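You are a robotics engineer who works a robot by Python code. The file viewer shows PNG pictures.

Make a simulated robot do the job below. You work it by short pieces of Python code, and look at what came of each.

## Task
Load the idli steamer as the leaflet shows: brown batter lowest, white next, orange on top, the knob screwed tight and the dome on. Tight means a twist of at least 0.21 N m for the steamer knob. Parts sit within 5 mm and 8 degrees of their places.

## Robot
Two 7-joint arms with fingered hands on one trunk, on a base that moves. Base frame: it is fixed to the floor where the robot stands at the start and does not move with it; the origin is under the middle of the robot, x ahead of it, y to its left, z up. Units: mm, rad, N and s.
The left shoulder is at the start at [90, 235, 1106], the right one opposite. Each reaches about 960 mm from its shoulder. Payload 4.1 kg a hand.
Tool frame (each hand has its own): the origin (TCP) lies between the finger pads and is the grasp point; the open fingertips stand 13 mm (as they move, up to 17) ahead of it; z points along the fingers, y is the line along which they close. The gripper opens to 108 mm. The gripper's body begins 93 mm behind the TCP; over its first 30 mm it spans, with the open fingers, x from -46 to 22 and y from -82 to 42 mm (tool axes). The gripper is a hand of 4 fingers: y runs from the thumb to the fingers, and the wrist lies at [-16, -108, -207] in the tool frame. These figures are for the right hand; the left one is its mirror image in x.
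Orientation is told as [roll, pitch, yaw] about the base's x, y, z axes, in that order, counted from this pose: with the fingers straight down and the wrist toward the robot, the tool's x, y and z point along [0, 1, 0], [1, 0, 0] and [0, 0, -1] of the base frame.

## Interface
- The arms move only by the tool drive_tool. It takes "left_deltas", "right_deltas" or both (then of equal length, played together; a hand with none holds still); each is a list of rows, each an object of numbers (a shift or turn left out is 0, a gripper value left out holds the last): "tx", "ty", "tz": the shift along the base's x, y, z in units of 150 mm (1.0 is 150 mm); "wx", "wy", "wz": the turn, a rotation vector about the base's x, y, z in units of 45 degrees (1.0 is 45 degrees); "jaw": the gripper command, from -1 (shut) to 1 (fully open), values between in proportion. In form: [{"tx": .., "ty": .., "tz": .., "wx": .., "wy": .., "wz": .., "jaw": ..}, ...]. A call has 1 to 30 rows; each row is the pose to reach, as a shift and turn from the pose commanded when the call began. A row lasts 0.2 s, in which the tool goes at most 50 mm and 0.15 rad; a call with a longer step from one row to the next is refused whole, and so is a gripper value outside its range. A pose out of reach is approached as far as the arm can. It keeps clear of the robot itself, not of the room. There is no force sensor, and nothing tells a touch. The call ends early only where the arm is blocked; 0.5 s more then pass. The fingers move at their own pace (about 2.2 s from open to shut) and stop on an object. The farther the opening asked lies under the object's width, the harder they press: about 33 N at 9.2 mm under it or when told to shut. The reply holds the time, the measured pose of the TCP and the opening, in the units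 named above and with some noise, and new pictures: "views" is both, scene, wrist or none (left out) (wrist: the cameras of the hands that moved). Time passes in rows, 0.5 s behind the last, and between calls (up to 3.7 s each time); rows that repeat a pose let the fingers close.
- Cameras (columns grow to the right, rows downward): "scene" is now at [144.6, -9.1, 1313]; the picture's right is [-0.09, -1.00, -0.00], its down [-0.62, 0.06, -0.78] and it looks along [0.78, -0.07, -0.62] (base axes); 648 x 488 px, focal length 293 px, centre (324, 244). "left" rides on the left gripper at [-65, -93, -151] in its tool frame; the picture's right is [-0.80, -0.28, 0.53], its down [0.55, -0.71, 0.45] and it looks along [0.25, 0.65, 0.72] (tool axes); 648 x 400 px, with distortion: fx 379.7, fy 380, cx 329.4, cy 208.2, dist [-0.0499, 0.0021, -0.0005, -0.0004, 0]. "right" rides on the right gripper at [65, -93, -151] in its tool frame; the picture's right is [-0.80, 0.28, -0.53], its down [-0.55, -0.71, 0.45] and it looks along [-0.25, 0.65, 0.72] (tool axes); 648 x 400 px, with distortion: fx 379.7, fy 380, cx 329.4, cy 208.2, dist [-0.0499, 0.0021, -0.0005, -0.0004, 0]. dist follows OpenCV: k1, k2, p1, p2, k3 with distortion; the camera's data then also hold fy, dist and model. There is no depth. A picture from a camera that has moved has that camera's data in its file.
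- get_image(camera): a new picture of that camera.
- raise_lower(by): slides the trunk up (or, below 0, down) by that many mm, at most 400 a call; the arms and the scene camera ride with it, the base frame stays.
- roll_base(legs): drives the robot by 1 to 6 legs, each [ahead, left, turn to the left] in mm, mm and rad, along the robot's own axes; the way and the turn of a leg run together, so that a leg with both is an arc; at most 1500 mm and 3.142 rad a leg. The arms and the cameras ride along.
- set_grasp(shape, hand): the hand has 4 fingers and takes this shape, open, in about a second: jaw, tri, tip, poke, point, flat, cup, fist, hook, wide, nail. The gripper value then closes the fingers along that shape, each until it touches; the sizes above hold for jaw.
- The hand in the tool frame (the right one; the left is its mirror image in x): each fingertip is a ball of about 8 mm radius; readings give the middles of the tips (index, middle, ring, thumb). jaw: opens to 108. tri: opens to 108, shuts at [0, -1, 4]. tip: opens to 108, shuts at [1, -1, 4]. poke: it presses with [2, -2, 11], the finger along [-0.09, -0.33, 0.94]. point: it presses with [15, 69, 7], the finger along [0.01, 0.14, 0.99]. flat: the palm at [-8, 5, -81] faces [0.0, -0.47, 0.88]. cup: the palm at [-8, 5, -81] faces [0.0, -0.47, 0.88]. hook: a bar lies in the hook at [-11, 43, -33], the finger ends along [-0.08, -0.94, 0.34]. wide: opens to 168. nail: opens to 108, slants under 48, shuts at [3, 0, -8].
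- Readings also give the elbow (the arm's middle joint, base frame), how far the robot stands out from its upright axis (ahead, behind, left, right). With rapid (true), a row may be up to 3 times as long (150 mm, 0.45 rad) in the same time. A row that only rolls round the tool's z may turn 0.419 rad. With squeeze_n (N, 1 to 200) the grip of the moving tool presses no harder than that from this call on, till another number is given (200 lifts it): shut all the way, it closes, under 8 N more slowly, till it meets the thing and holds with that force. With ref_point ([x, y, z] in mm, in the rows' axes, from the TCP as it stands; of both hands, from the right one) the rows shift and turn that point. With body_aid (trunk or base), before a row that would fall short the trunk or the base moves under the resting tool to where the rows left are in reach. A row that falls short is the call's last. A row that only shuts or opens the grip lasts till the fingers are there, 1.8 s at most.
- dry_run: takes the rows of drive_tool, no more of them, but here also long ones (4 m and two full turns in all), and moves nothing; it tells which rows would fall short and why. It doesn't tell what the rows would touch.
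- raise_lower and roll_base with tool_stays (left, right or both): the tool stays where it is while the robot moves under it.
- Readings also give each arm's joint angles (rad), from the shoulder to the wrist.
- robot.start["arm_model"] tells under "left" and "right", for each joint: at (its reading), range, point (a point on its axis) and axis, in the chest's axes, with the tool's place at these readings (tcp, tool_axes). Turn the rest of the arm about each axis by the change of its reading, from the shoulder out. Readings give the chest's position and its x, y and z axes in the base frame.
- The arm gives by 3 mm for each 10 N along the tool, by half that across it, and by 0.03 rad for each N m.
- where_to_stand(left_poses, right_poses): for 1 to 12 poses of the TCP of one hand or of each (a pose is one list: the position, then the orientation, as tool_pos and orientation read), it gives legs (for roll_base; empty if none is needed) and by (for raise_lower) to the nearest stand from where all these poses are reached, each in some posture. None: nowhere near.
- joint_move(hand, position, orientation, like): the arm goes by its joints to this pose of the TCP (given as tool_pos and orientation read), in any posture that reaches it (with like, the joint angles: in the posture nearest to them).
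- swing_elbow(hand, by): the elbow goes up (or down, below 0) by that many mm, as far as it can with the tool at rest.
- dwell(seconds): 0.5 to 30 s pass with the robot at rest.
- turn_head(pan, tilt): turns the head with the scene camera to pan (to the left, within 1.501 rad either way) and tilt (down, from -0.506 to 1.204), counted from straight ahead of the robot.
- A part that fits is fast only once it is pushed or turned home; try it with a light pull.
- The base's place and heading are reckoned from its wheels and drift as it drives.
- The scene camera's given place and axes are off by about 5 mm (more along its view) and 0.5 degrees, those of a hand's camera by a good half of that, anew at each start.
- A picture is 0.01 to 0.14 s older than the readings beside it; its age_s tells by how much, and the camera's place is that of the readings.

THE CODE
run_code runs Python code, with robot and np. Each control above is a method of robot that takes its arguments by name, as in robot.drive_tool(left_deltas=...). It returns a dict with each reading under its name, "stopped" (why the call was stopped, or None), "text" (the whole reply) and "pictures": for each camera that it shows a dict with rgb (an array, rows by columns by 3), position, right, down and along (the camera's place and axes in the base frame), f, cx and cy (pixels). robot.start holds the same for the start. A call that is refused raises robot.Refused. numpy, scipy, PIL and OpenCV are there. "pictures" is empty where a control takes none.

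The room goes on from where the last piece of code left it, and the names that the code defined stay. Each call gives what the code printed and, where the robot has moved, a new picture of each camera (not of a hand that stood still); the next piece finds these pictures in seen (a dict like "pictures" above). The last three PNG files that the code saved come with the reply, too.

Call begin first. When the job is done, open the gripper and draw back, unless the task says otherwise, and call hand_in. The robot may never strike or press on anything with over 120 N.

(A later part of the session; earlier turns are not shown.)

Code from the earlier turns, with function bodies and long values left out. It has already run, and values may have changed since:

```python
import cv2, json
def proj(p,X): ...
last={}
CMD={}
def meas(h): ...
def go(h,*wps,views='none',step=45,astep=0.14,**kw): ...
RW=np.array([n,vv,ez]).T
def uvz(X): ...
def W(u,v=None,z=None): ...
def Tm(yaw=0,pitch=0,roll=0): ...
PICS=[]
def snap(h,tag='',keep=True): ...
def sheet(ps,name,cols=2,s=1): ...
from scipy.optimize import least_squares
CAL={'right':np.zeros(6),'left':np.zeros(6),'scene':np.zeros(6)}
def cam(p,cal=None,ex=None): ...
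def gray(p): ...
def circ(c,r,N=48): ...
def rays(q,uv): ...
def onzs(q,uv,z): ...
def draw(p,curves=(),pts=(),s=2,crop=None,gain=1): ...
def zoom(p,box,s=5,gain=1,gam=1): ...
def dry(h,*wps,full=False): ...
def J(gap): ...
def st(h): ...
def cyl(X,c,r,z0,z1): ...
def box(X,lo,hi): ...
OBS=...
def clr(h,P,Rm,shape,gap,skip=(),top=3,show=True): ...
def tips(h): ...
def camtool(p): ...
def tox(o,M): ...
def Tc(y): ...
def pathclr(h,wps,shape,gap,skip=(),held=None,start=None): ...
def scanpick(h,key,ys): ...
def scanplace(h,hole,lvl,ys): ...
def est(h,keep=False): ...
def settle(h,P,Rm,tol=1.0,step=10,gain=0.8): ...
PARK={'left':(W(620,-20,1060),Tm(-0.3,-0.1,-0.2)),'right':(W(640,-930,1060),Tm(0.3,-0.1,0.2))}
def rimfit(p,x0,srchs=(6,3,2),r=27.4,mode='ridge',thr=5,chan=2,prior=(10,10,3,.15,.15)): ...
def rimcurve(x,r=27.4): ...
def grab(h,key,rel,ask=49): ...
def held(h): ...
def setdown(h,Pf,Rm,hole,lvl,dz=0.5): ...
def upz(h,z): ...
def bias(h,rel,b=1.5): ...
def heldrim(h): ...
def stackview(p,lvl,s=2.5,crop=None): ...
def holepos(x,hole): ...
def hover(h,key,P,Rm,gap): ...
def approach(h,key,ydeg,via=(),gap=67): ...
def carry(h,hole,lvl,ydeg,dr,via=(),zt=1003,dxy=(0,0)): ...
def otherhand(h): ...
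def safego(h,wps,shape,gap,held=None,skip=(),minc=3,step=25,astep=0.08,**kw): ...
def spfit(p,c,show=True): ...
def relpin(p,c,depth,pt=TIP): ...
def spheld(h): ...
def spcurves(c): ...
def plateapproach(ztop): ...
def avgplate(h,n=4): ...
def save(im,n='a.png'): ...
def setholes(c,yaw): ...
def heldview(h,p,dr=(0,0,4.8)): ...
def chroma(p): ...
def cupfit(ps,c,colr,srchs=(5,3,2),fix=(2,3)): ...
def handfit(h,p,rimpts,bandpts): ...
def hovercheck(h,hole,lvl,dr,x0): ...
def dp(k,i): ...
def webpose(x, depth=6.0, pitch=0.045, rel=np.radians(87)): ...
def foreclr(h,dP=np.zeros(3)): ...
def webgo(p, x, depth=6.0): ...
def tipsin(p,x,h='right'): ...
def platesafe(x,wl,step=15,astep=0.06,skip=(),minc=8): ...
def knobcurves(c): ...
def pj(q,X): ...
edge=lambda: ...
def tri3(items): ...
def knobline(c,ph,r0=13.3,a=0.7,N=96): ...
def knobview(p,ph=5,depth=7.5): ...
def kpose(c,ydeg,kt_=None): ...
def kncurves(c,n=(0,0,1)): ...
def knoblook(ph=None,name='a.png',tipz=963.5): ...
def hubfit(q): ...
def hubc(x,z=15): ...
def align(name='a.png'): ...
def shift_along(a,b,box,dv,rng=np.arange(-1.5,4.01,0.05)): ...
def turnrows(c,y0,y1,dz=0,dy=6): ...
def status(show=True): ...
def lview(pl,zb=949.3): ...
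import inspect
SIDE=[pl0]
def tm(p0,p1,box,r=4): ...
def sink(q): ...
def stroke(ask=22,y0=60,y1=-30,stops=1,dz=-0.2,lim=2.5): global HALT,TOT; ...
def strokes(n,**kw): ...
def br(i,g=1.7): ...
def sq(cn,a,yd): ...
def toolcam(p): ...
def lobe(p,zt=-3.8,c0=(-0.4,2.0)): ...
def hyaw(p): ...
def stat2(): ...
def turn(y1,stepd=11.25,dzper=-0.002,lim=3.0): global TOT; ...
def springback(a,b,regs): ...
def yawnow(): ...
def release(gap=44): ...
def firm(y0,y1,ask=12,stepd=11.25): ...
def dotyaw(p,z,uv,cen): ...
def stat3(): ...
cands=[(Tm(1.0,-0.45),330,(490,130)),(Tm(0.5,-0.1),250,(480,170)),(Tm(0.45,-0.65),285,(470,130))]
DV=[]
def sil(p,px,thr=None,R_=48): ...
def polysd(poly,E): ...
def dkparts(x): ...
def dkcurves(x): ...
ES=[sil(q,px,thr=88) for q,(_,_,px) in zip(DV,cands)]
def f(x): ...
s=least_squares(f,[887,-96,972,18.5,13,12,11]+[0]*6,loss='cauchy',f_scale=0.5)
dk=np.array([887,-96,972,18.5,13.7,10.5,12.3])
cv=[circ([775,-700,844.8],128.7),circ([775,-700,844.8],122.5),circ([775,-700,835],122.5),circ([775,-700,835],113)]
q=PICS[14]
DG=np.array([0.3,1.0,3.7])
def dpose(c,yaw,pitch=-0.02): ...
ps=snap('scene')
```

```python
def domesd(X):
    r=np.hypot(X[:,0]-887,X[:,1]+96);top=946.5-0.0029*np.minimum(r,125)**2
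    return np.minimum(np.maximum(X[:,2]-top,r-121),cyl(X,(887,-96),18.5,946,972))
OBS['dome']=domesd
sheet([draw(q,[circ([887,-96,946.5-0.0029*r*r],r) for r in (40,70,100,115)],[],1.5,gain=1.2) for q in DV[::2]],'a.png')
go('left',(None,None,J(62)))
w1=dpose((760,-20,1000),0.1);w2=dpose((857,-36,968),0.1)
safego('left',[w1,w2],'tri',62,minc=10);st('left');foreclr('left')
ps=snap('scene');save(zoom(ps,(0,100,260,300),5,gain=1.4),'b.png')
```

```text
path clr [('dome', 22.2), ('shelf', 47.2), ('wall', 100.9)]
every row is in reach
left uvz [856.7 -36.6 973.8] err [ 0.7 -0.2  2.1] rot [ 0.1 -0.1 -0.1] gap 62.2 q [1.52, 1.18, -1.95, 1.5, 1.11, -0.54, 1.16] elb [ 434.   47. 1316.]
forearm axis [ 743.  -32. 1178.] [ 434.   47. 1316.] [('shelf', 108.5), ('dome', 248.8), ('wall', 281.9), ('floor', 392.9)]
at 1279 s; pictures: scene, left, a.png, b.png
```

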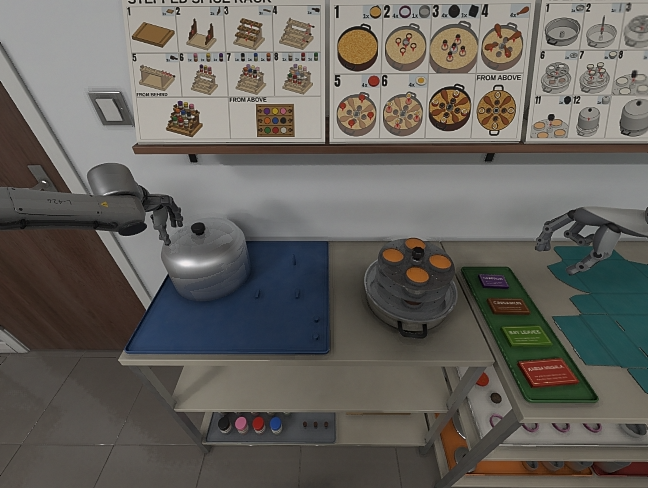

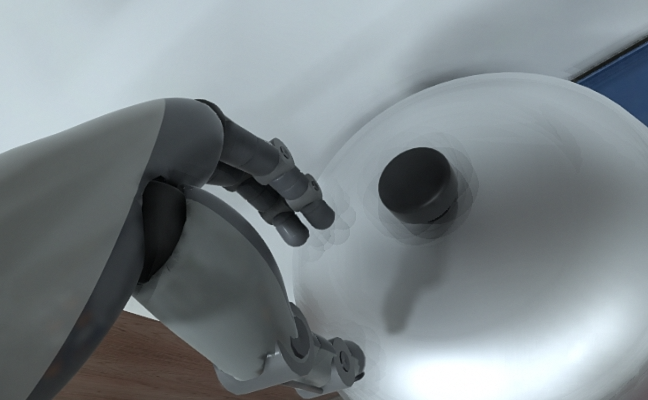

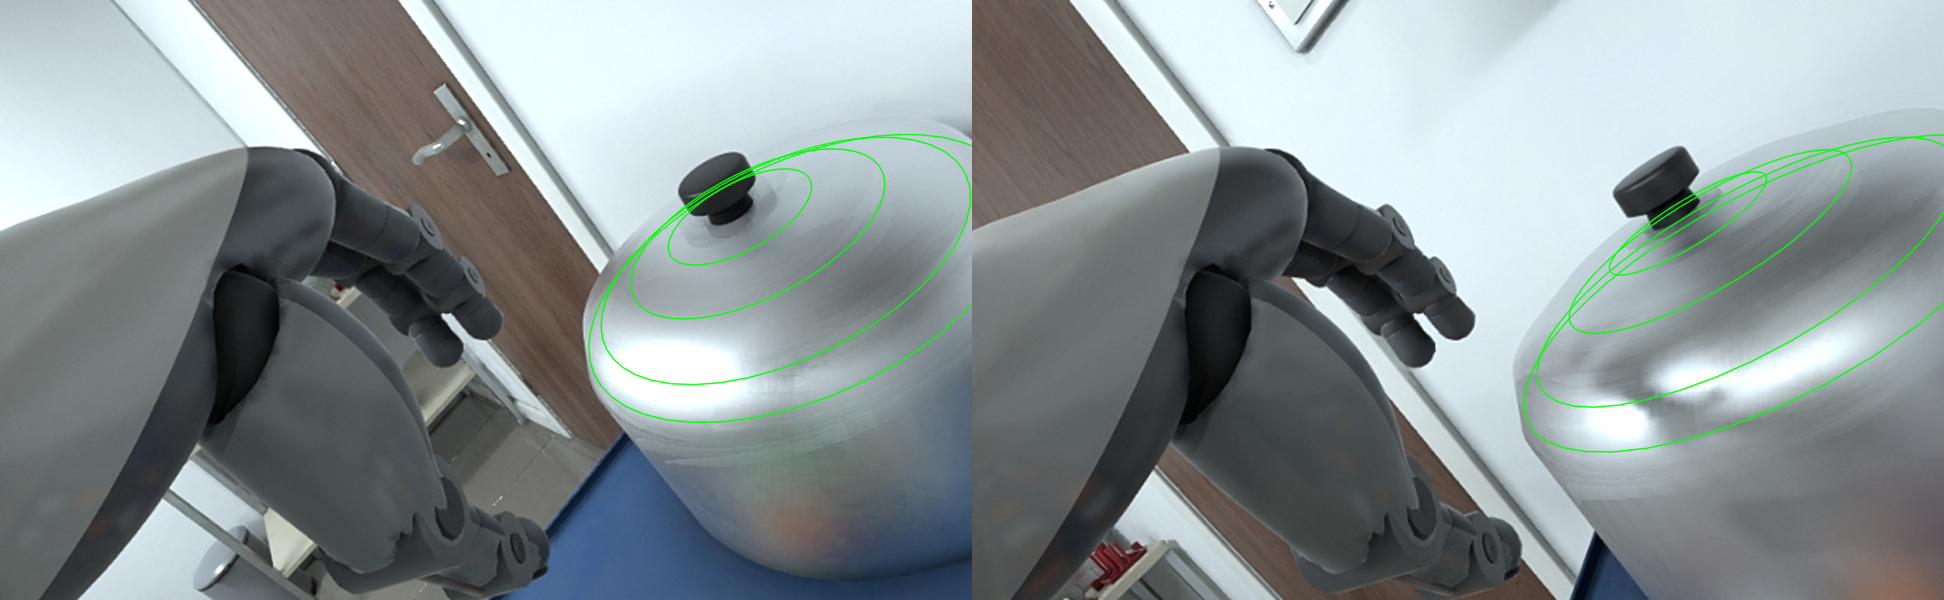

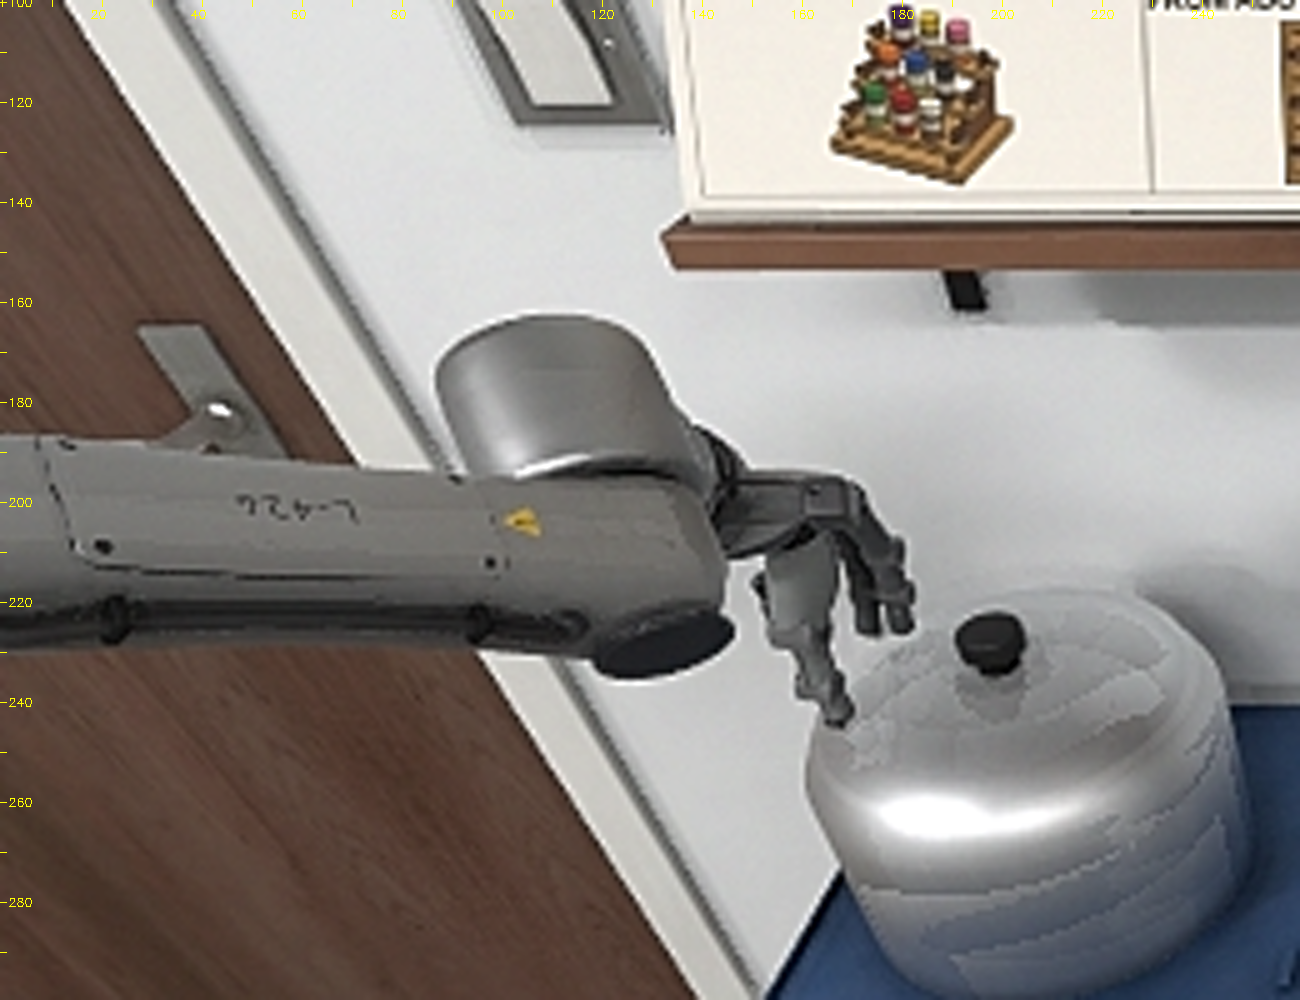

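```python
def domesd(X):
    r=np.hypot(X[:,0]-887,X[:,1]+96);top=946.5-0.0017*np.minimum(r,125)**2
    return np.minimum(np.maximum(X[:,2]-top,r-121),cyl(X,(887,-96),18.5,946,972))
OBS['dome']=domesd
def ring(p,X,r):
    d=X-cam(p)['position'];d/=np.linalg.norm(d);a=np.cross(d,[0,0,1]);a/=np.linalg.norm(a);b=np.cross(d,a);t=np.linspace(0,6.283,60)
    return X+r*(np.outer(np.cos(t),a)+np.outer(np.sin(t),b))
P,Rm=meas('left');wr=uvz(P+Rm@[16,-108,-207])
pd=snap('left','dome')
sheet([draw(ps,[ring(ps,wr,62),ring(ps,wr,3),np.array([[849,-30,1202],[849,-500,1202],[849,-500,1219],[849,-30,1219]])],[],4,(40,120,240,270),gain=1.4),draw(pd,dkcurves(dk),[],6,(365,135,470,235),gain=1.6)],'a.png')
```

```text
at 1279 s; pictures: a.png
```

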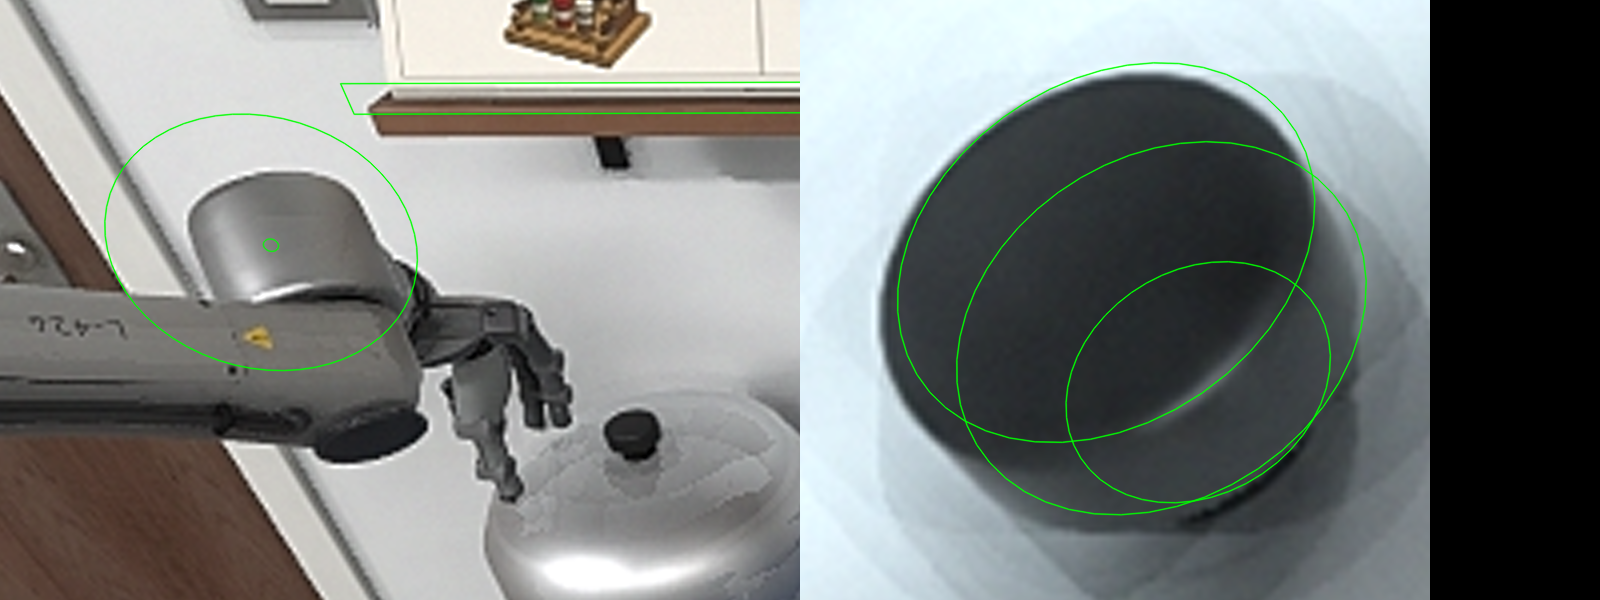

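```python
def lines(p,Ls,s=1.5,gain=1.5):
    q=cam(p);im=draw(p,[],[],s,gain=gain)
    for (u,z),col in Ls:
        X=np.c_[np.full(200,u),np.linspace(-1400,0,200),np.full(200,z)];d=(X-q['position']);zc=d@q['along'];ok=(zc>30)&(np.hypot(d@q['right'],d@q['down'])<1.3*zc)
        for a in (proj(q,X[ok]).reshape(-1,2)+0.5)*s-0.5 if ok.sum() else []: cv2.circle(im,tuple(np.round(a).astype(int).tolist()),2,col,-1)
    return im
Ls=[((849,1202),(0,255,0)),((849,1219),(255,0,0)),((1025,1202),(0,255,255))]
prk=snap('right','park')
sheet([lines(q,Ls) for q in (SIDE[0],prk,PICS[14],ps)],'a.png')
```

```text
at 1279 s; pictures: a.png
```

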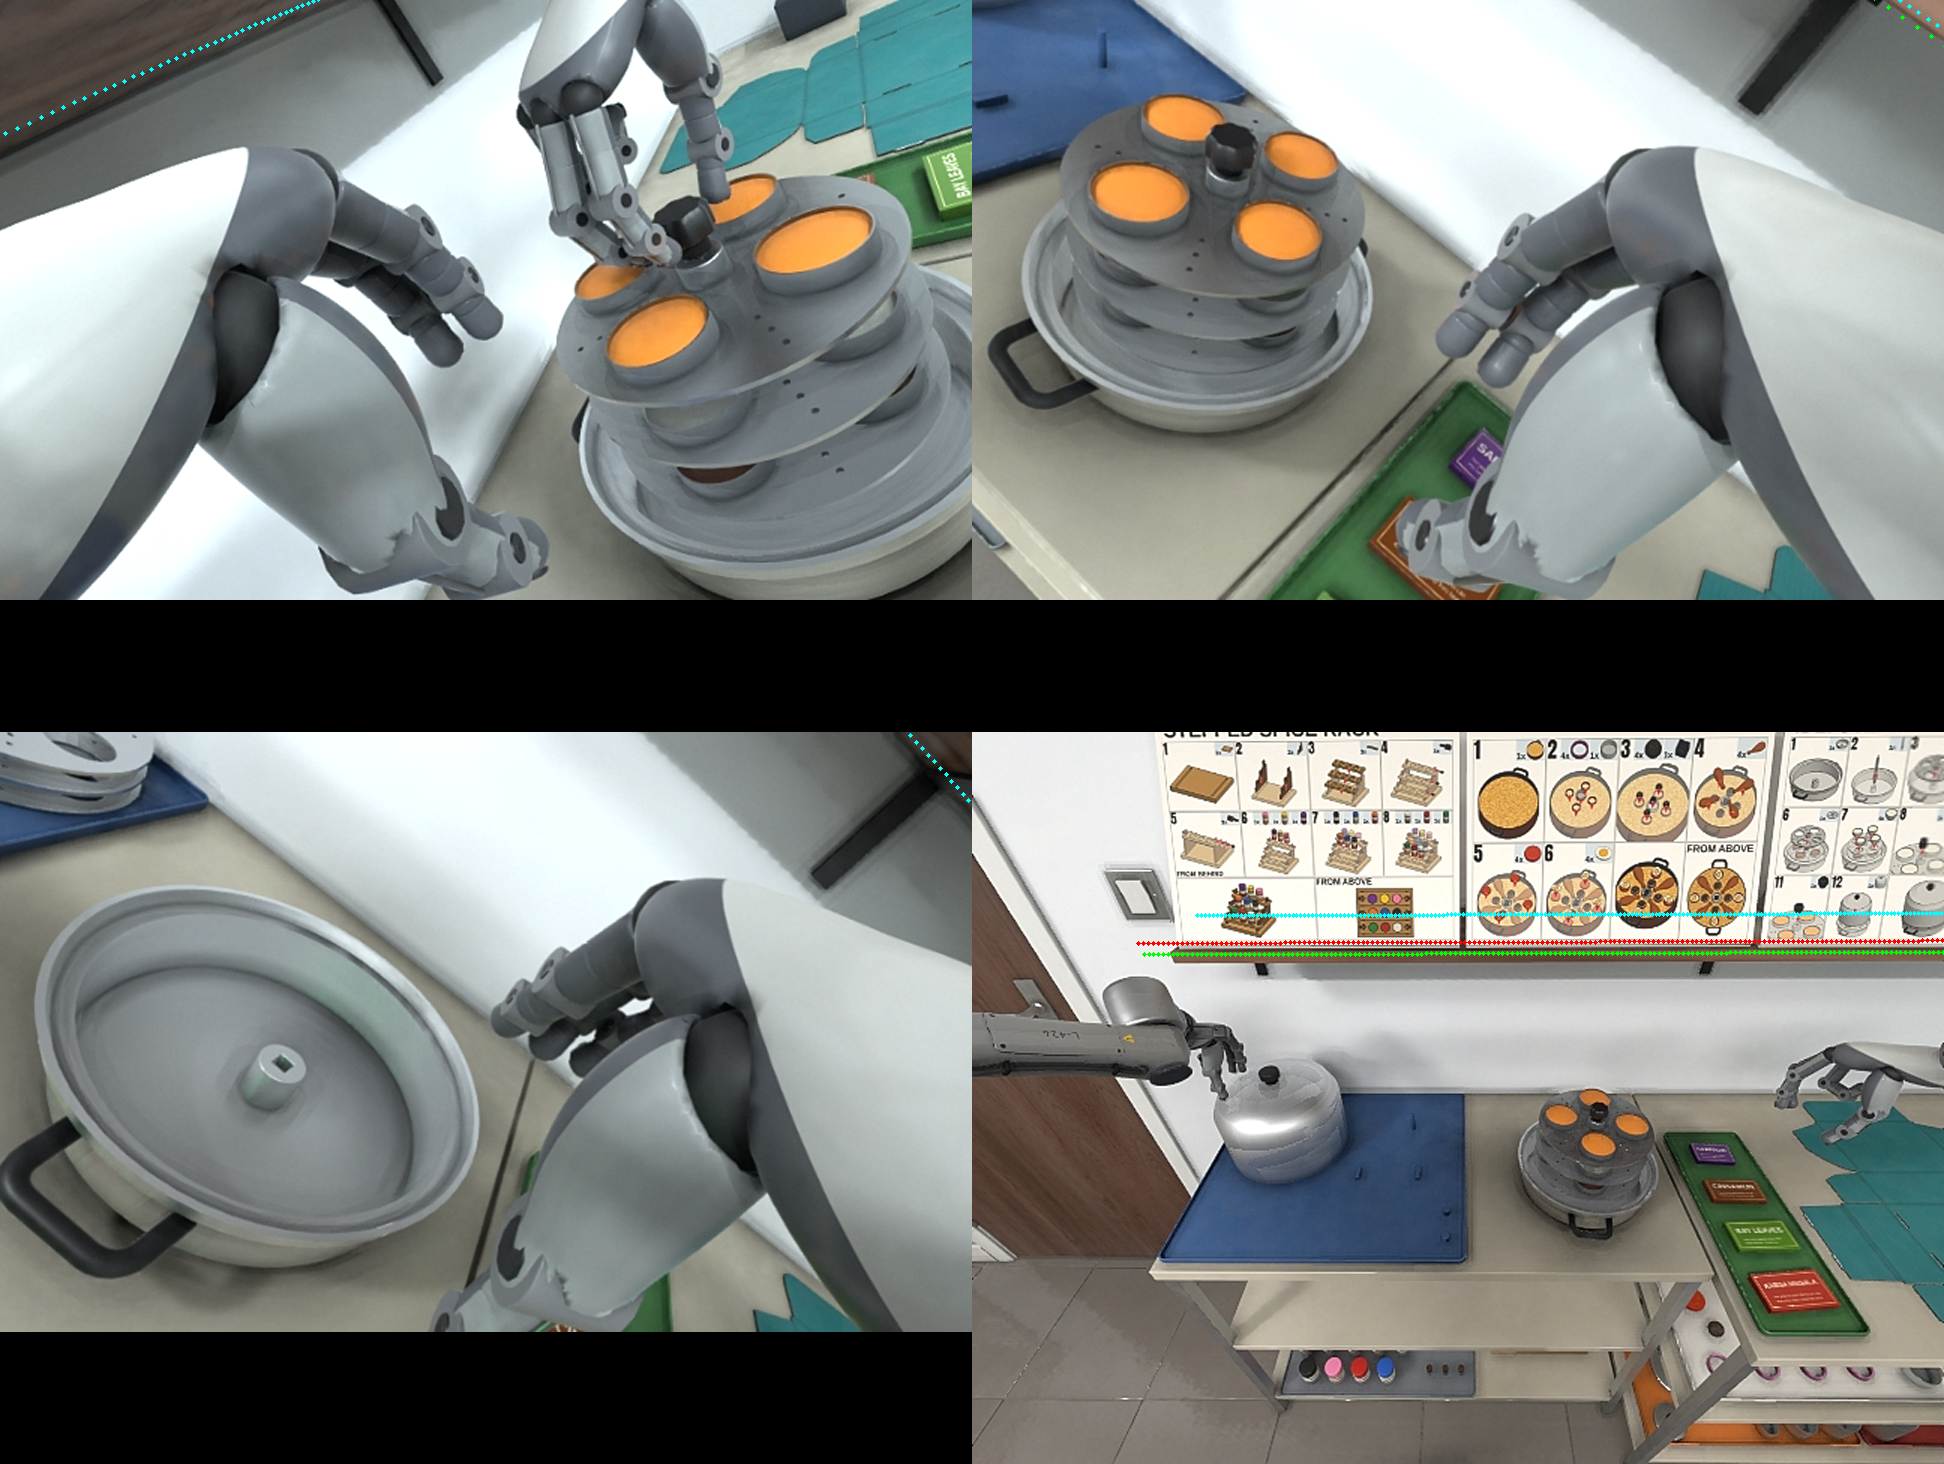

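```python
SH=[]
for P,Rm in [(W(760,-1000,1020),Tm(-0.2,-0.95)),(W(680,-960,1120),Tm(-0.1,-0.45))]:
    safego('right',[(P,Rm)],'tri',50,minc=30);SH.append(snap('right','shelf'));print(cam(SH[-1])['position'])
sheet([lines(q,Ls,s=2,gain=1.4) for q in SH],'a.png',cols=1)
```

```text
Traceback (most recent call last):
  File "code263", line 3, in <module>
    safego('right',[(P,Rm)],'tri',50,minc=30);SH.append(snap('right','shelf'));print(cam(SH[-1])['position'])
    ~~~~~~^^^^^^^^^^^^^^^^^^^^^^^^^^^^^^^^^^^
  File "code92", line 10, in safego
    try: o=pathclr(h,wps,shape,gap,skip,held)
           ~~~~~~~^^^^^^^^^^^^^^^^^^^^^^^^^^^
  File "code74", line 14, in pathclr
    d={k:float((f(X)-rr).min()) for k,f in OBS.items() if k not in skip}
                ~^^^
  File "code34", line 36, in <lambda>
    'pot':lambda X:ring(X,POT,108,130,780,845),'boss':lambda X:cyl(X,POT,15,780,818),'sp0':lambda X:cyl(X,(694,-434.3),12,780,812),'sp1':lambda X:cyl(X,(639.3,-433.8),12,780,812),'knob':lambda X:cyl(X,(754,-437.6),15,780,811)}
                   ~~~~^^^^^^^^^^^^^^^^^^^^^^^
TypeError: ring() takes 3 positional arguments but 6 were given
at 1279 s; pictures: none, as the robot has not moved
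```

```python
sphring=ring
def ring(X,c,r0,r1,z0,z1):
    r=np.hypot(X[:,0]-c[0],X[:,1]-c[1]);a=np.maximum(r0-r,r-r1);b=np.maximum(z0-X[:,2],X[:,2]-z1)
    return np.where((a>0)&(b>0),np.hypot(a,b),np.maximum(a,b))
OBS['shelf']=lambda X:box(X,(845,-2000,1186),(1030,-30,1480))
SH=[]
for P,Rm in [(W(760,-1000,1020),Tm(-0.2,-0.95)),(W(680,-960,1120),Tm(-0.1,-0.45))]:
    safego('right',[(P,Rm)],'tri',50,minc=30);SH.append(snap('right','shelf'));print(cam(SH[-1])['position'])
sheet([lines(q,Ls,s=2,gain=1.4) for q in SH],'a.png',cols=1)
```

```text
path clr [('shelf', 120.3), ('p3', 168.0), ('c2R', 181.6)]
every row is in reach
[ 603.4 -902.6 1037.9]
path clr [('shelf', 109.8), ('p3', 177.4), ('c2R', 190.6)]
every row is in reach
[ 546.9 -881.5 1218.4]
at 1284 s; pictures: scene, right, a.png
```

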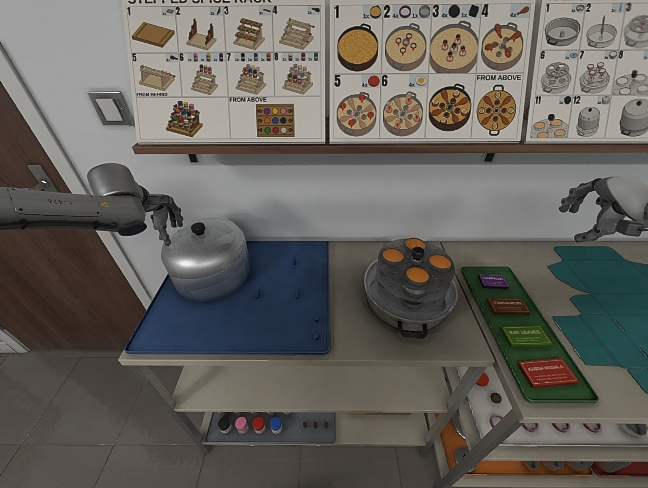

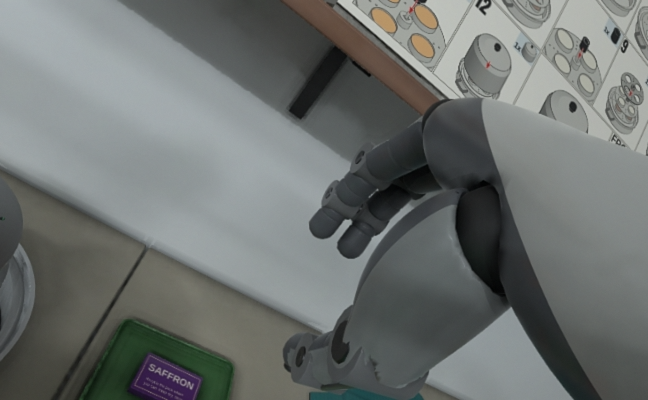

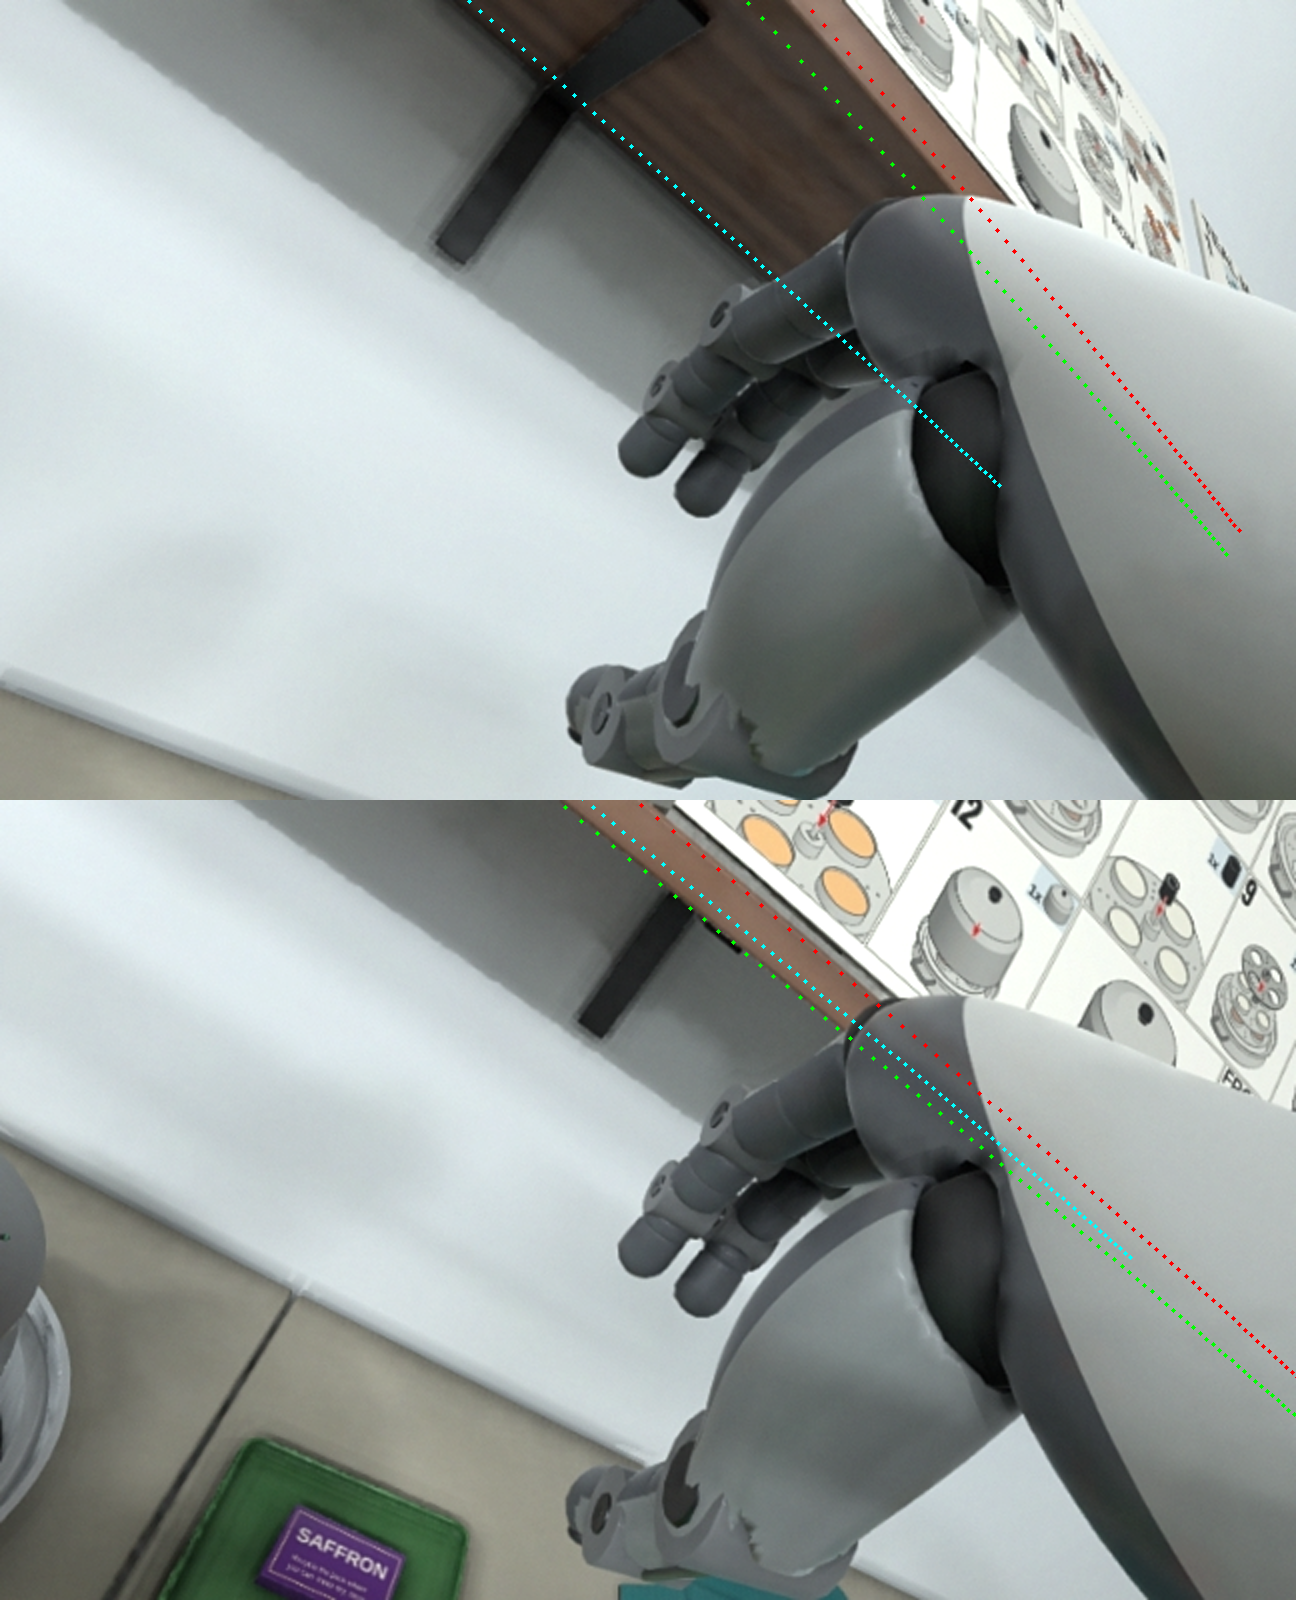

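```python
sheet([zoom(SH[0],(370,0,510,110),6,gain=2.2),zoom(SH[1],(270,0,450,120),6,gain=2.2)],'a.png')
def shelf_u(p,uv,z):
    X=onzs(cam(p),np.array(uv,float),z);return X.round(0).tolist()
def shelf_z(p,uv,u):
    q=cam(p);d=rays(q,np.array(uv,float));return (q['position']+d*((u-q['position'][0])/d[:,0])[:,None]).round(0).tolist()
print(CAL)
```

```text
{'right': array([ 1. , -0.2,  5.8, -0. , -0. , -0. ]), 'left': array([ 3.6,  2.9,  1. , -0. ,  0. ,  0. ]), 'scene': array([0., 0., 0., 0., 0., 0.])}
at 1284 s; pictures: none, as the robot has not moved
```

```python
sheet([zoom(SH[0],(370,0,510,110),6,gain=2.2),zoom(SH[1],(280,0,440,120),6,gain=2.2)],'a.png',cols=1)
```

```text
at 1284 s; pictures: a.png
```

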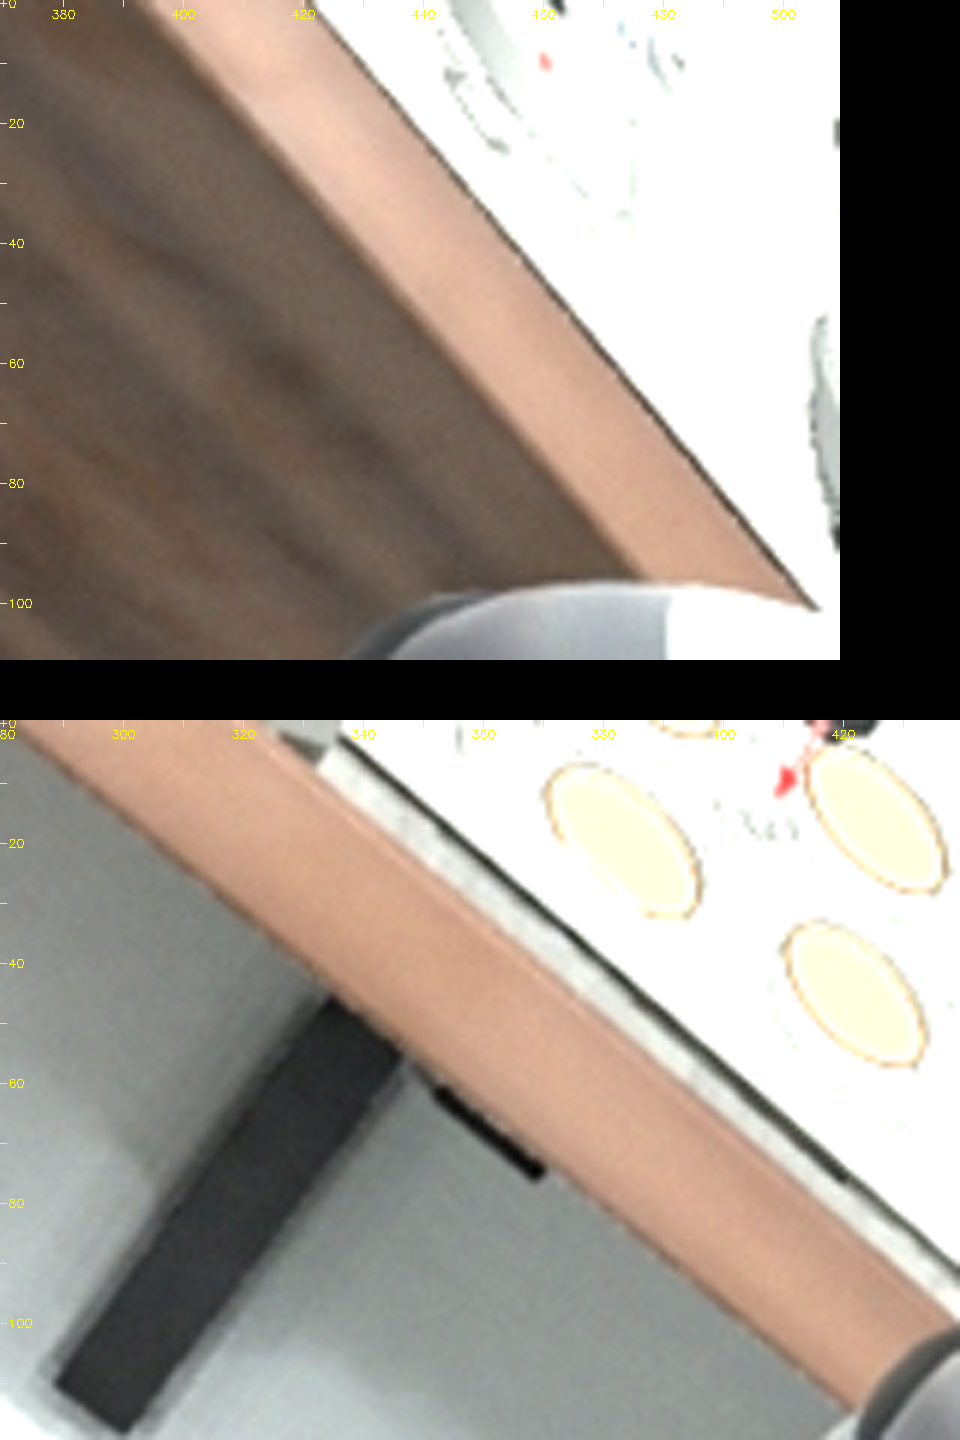

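```python
print(shelf_z(SH[1],[(283,1),(352,58),(422,115)],840))
for z in (1202,1205): print(shelf_u(SH[0],[(394,0),(438,49.5),(478,96)],z))
print(shelf_z(ps,[(136,153.5),(250,153.5)],840),shelf_u(ps,[(136,153.5),(250,153.5)],1205))
```

```text
[[840.0, -872.0, 1204.0], [840.0, -934.0, 1203.0], [840.0, -1005.0, 1204.0]]
[[832.0, -970.0, 1202.0], [831.0, -1017.0, 1202.0], [830.0, -1068.0, 1202.0]]
[[836.0, -971.0, 1205.0], [835.0, -1020.0, 1205.0], [834.0, -1071.0, 1205.0]]
[[840.0, -48.0, 1193.0], [840.0, -299.0, 1192.0]] [[812.0, -66.0, 1205.0], [810.0, -306.0, 1205.0]]
at 1284 s; pictures: none, as the robot has not moved
```

```python
OBS['shelf']=lambda X:box(X,(833,-2000,1202),(1030,-30,1480))
safego('right',[PARK['right']],'tri',50)
w3=dpose((886,-50,960),0.1,-0.03);w4=dpose((886,-96,959),0.1,-0.03)
safego('left',[w3],'tri',62,minc=3,step=12);st('left')
p1=snap('left','dome')
def dkfit(p,x0,show=False):
    q=cam(p);g=np.log(gray(p)+4);x=np.array(x0[:3],float);e=None
    return x
save(draw(p1,dkcurves(dk),[],6,(300,150,480,310),gain=1.6))
```

```text
path clr [('shelf', 116.3), ('p3', 180.8), ('c2R', 183.4)]
every row is in reach
path clr [('shelf', 10.1), ('dome', 10.9), ('wall', 72.4)]
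every row is in reach
left uvz [885.4 -51.5 964.7] err [ 0.5 -1.1  1. ] rot [ 0.   0.1 -0.1] gap 62.2 q [1.51, 1.09, -1.95, 1.39, 1.16, -0.52, 1.13] elb [ 458.   24. 1303.]
at 1288 s; pictures: scene, right, left, a.png
```

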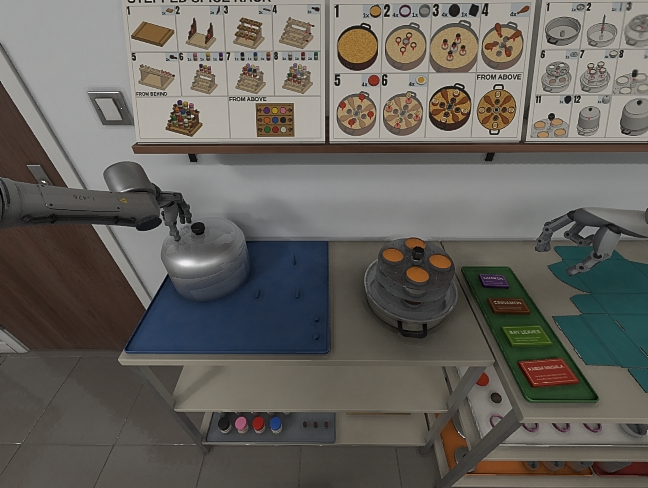

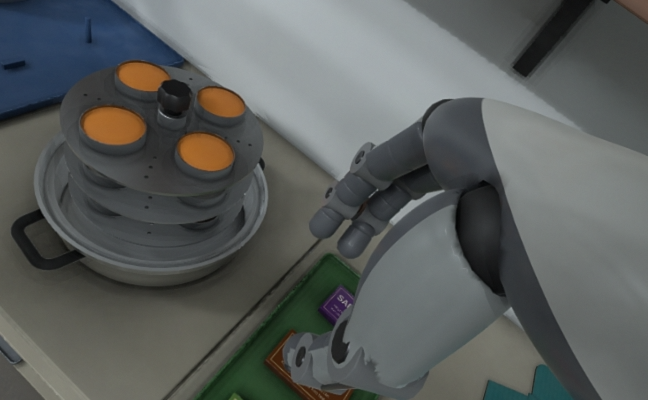

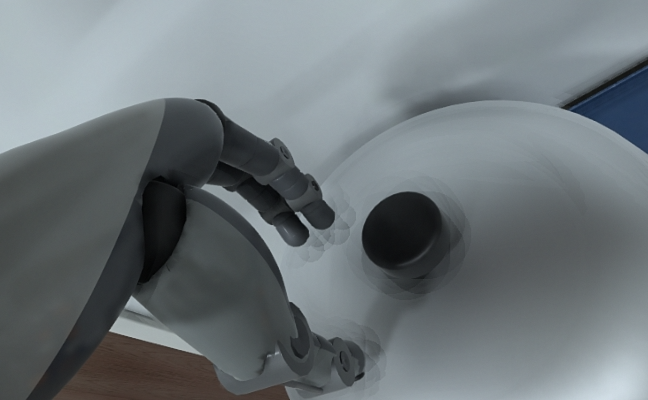

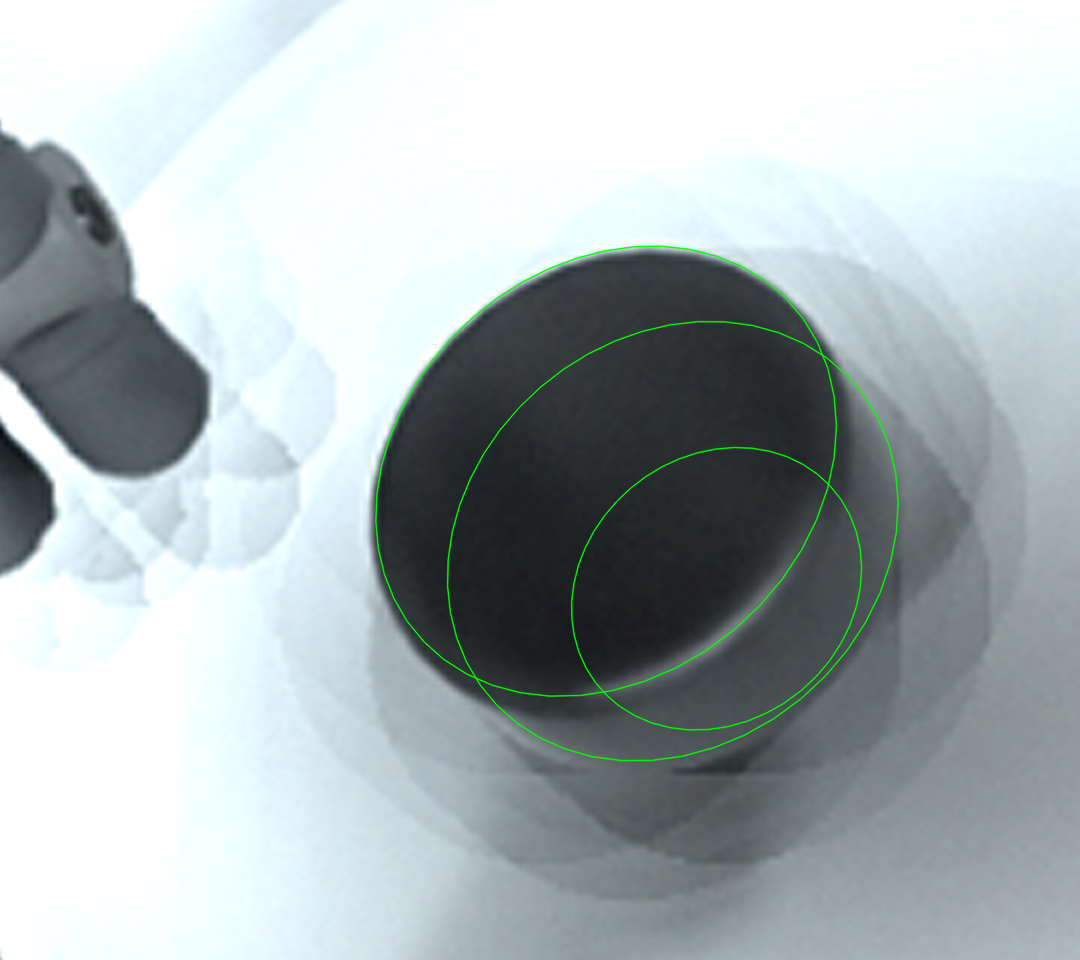

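```python
dk=np.array([886.4,-96.2,972,18.9,13.7,11,12.5])
w4=dpose((886,-96,957),0.1,-0.03)
safego('left',[w4],'tri',62,minc=1,step=10);st('left')
p1=snap('left','dome');Pt,Rt=camtool(p1);print('grip centre',Pt+Rt@DG,tips('left'))
save(draw(p1,dkcurves(dk),[],5,(230,170,420,400),gain=1.6))
```

```text
path clr [('dome', 4.9), ('shelf', 10.4), ('wall', 72.4)]
every row is in reach
left uvz [887.2 -95.6 961.7] err [2.3 0.8 1. ] rot [ 0.1  0.  -0.1] gap 62.2 q [1.52, 1.05, -1.94, 1.44, 1.07, -0.57, 1.26] elb [ 466.   11. 1300.]
grip centre [887.2 -96.6 956.5] [[ 927.3 -101.   959.1]
 [ 925.2  -83.1  959.1]
 [ 876.   -70.  1020.3]
 [ 847.4  -95.4  957.6]]
at 1289 s; pictures: scene, left, a.png
```

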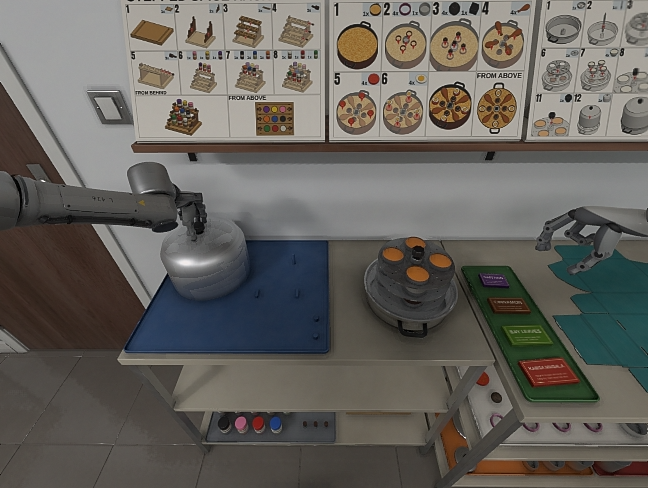

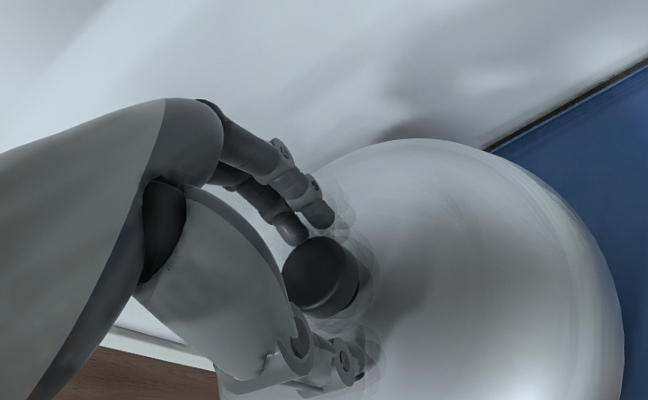

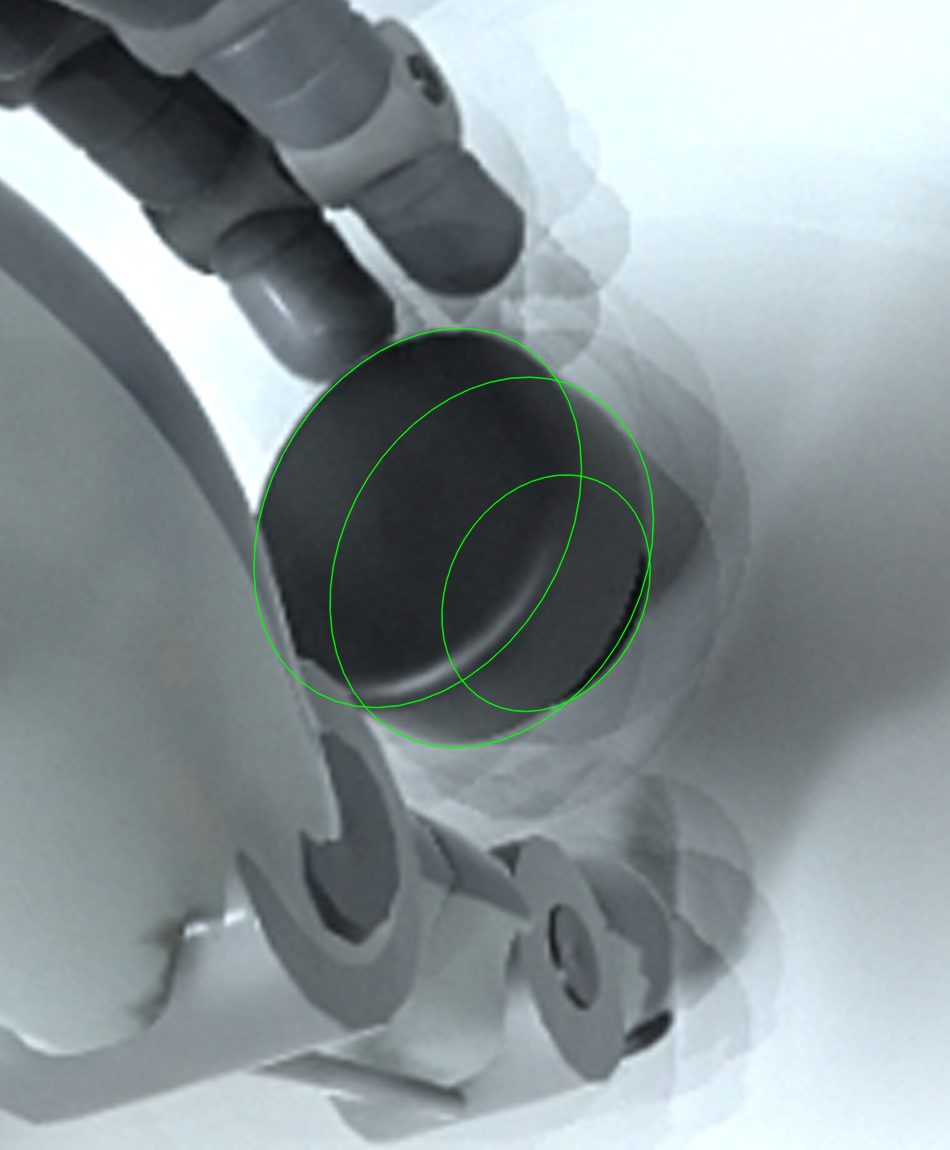

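```python
go('left',(CMD['left'][0]+RW@[-0.7,0,-2.5],None))
ims=[]
for ask in (40,27):
    go('left',(None,None,J(ask)),squeeze_n=200);robot.dwell(seconds=0.5)
    p1=snap('left','dome');Pt,Rt=camtool(p1);print('grip centre',Pt+Rt@DG,last['left_fingertips'],last['left_finger_gap']);ims.append(draw(p1,dkcurves(dk),[],5,(240,170,400,370),gain=1.6))
PG=p1
sheet(ims,'a.png')
```

```text
grip centre [887.1 -96.1 954.5] [[-9.1, 25.2, 4.1], [8.8, 24.1, 2.3], [26.8, -8.4, -62.2], [1.8, -21.5, 1.7]] 35.4
grip centre [885.8 -95.8 955.3] [[-10.0, 23.2, 4.2], [8.7, 23.0, 4.1], [27.8, -4.5, -69.7], [1.3, -21.2, 1.5]] 30.4
at 1294 s; pictures: scene, left, a.png
```

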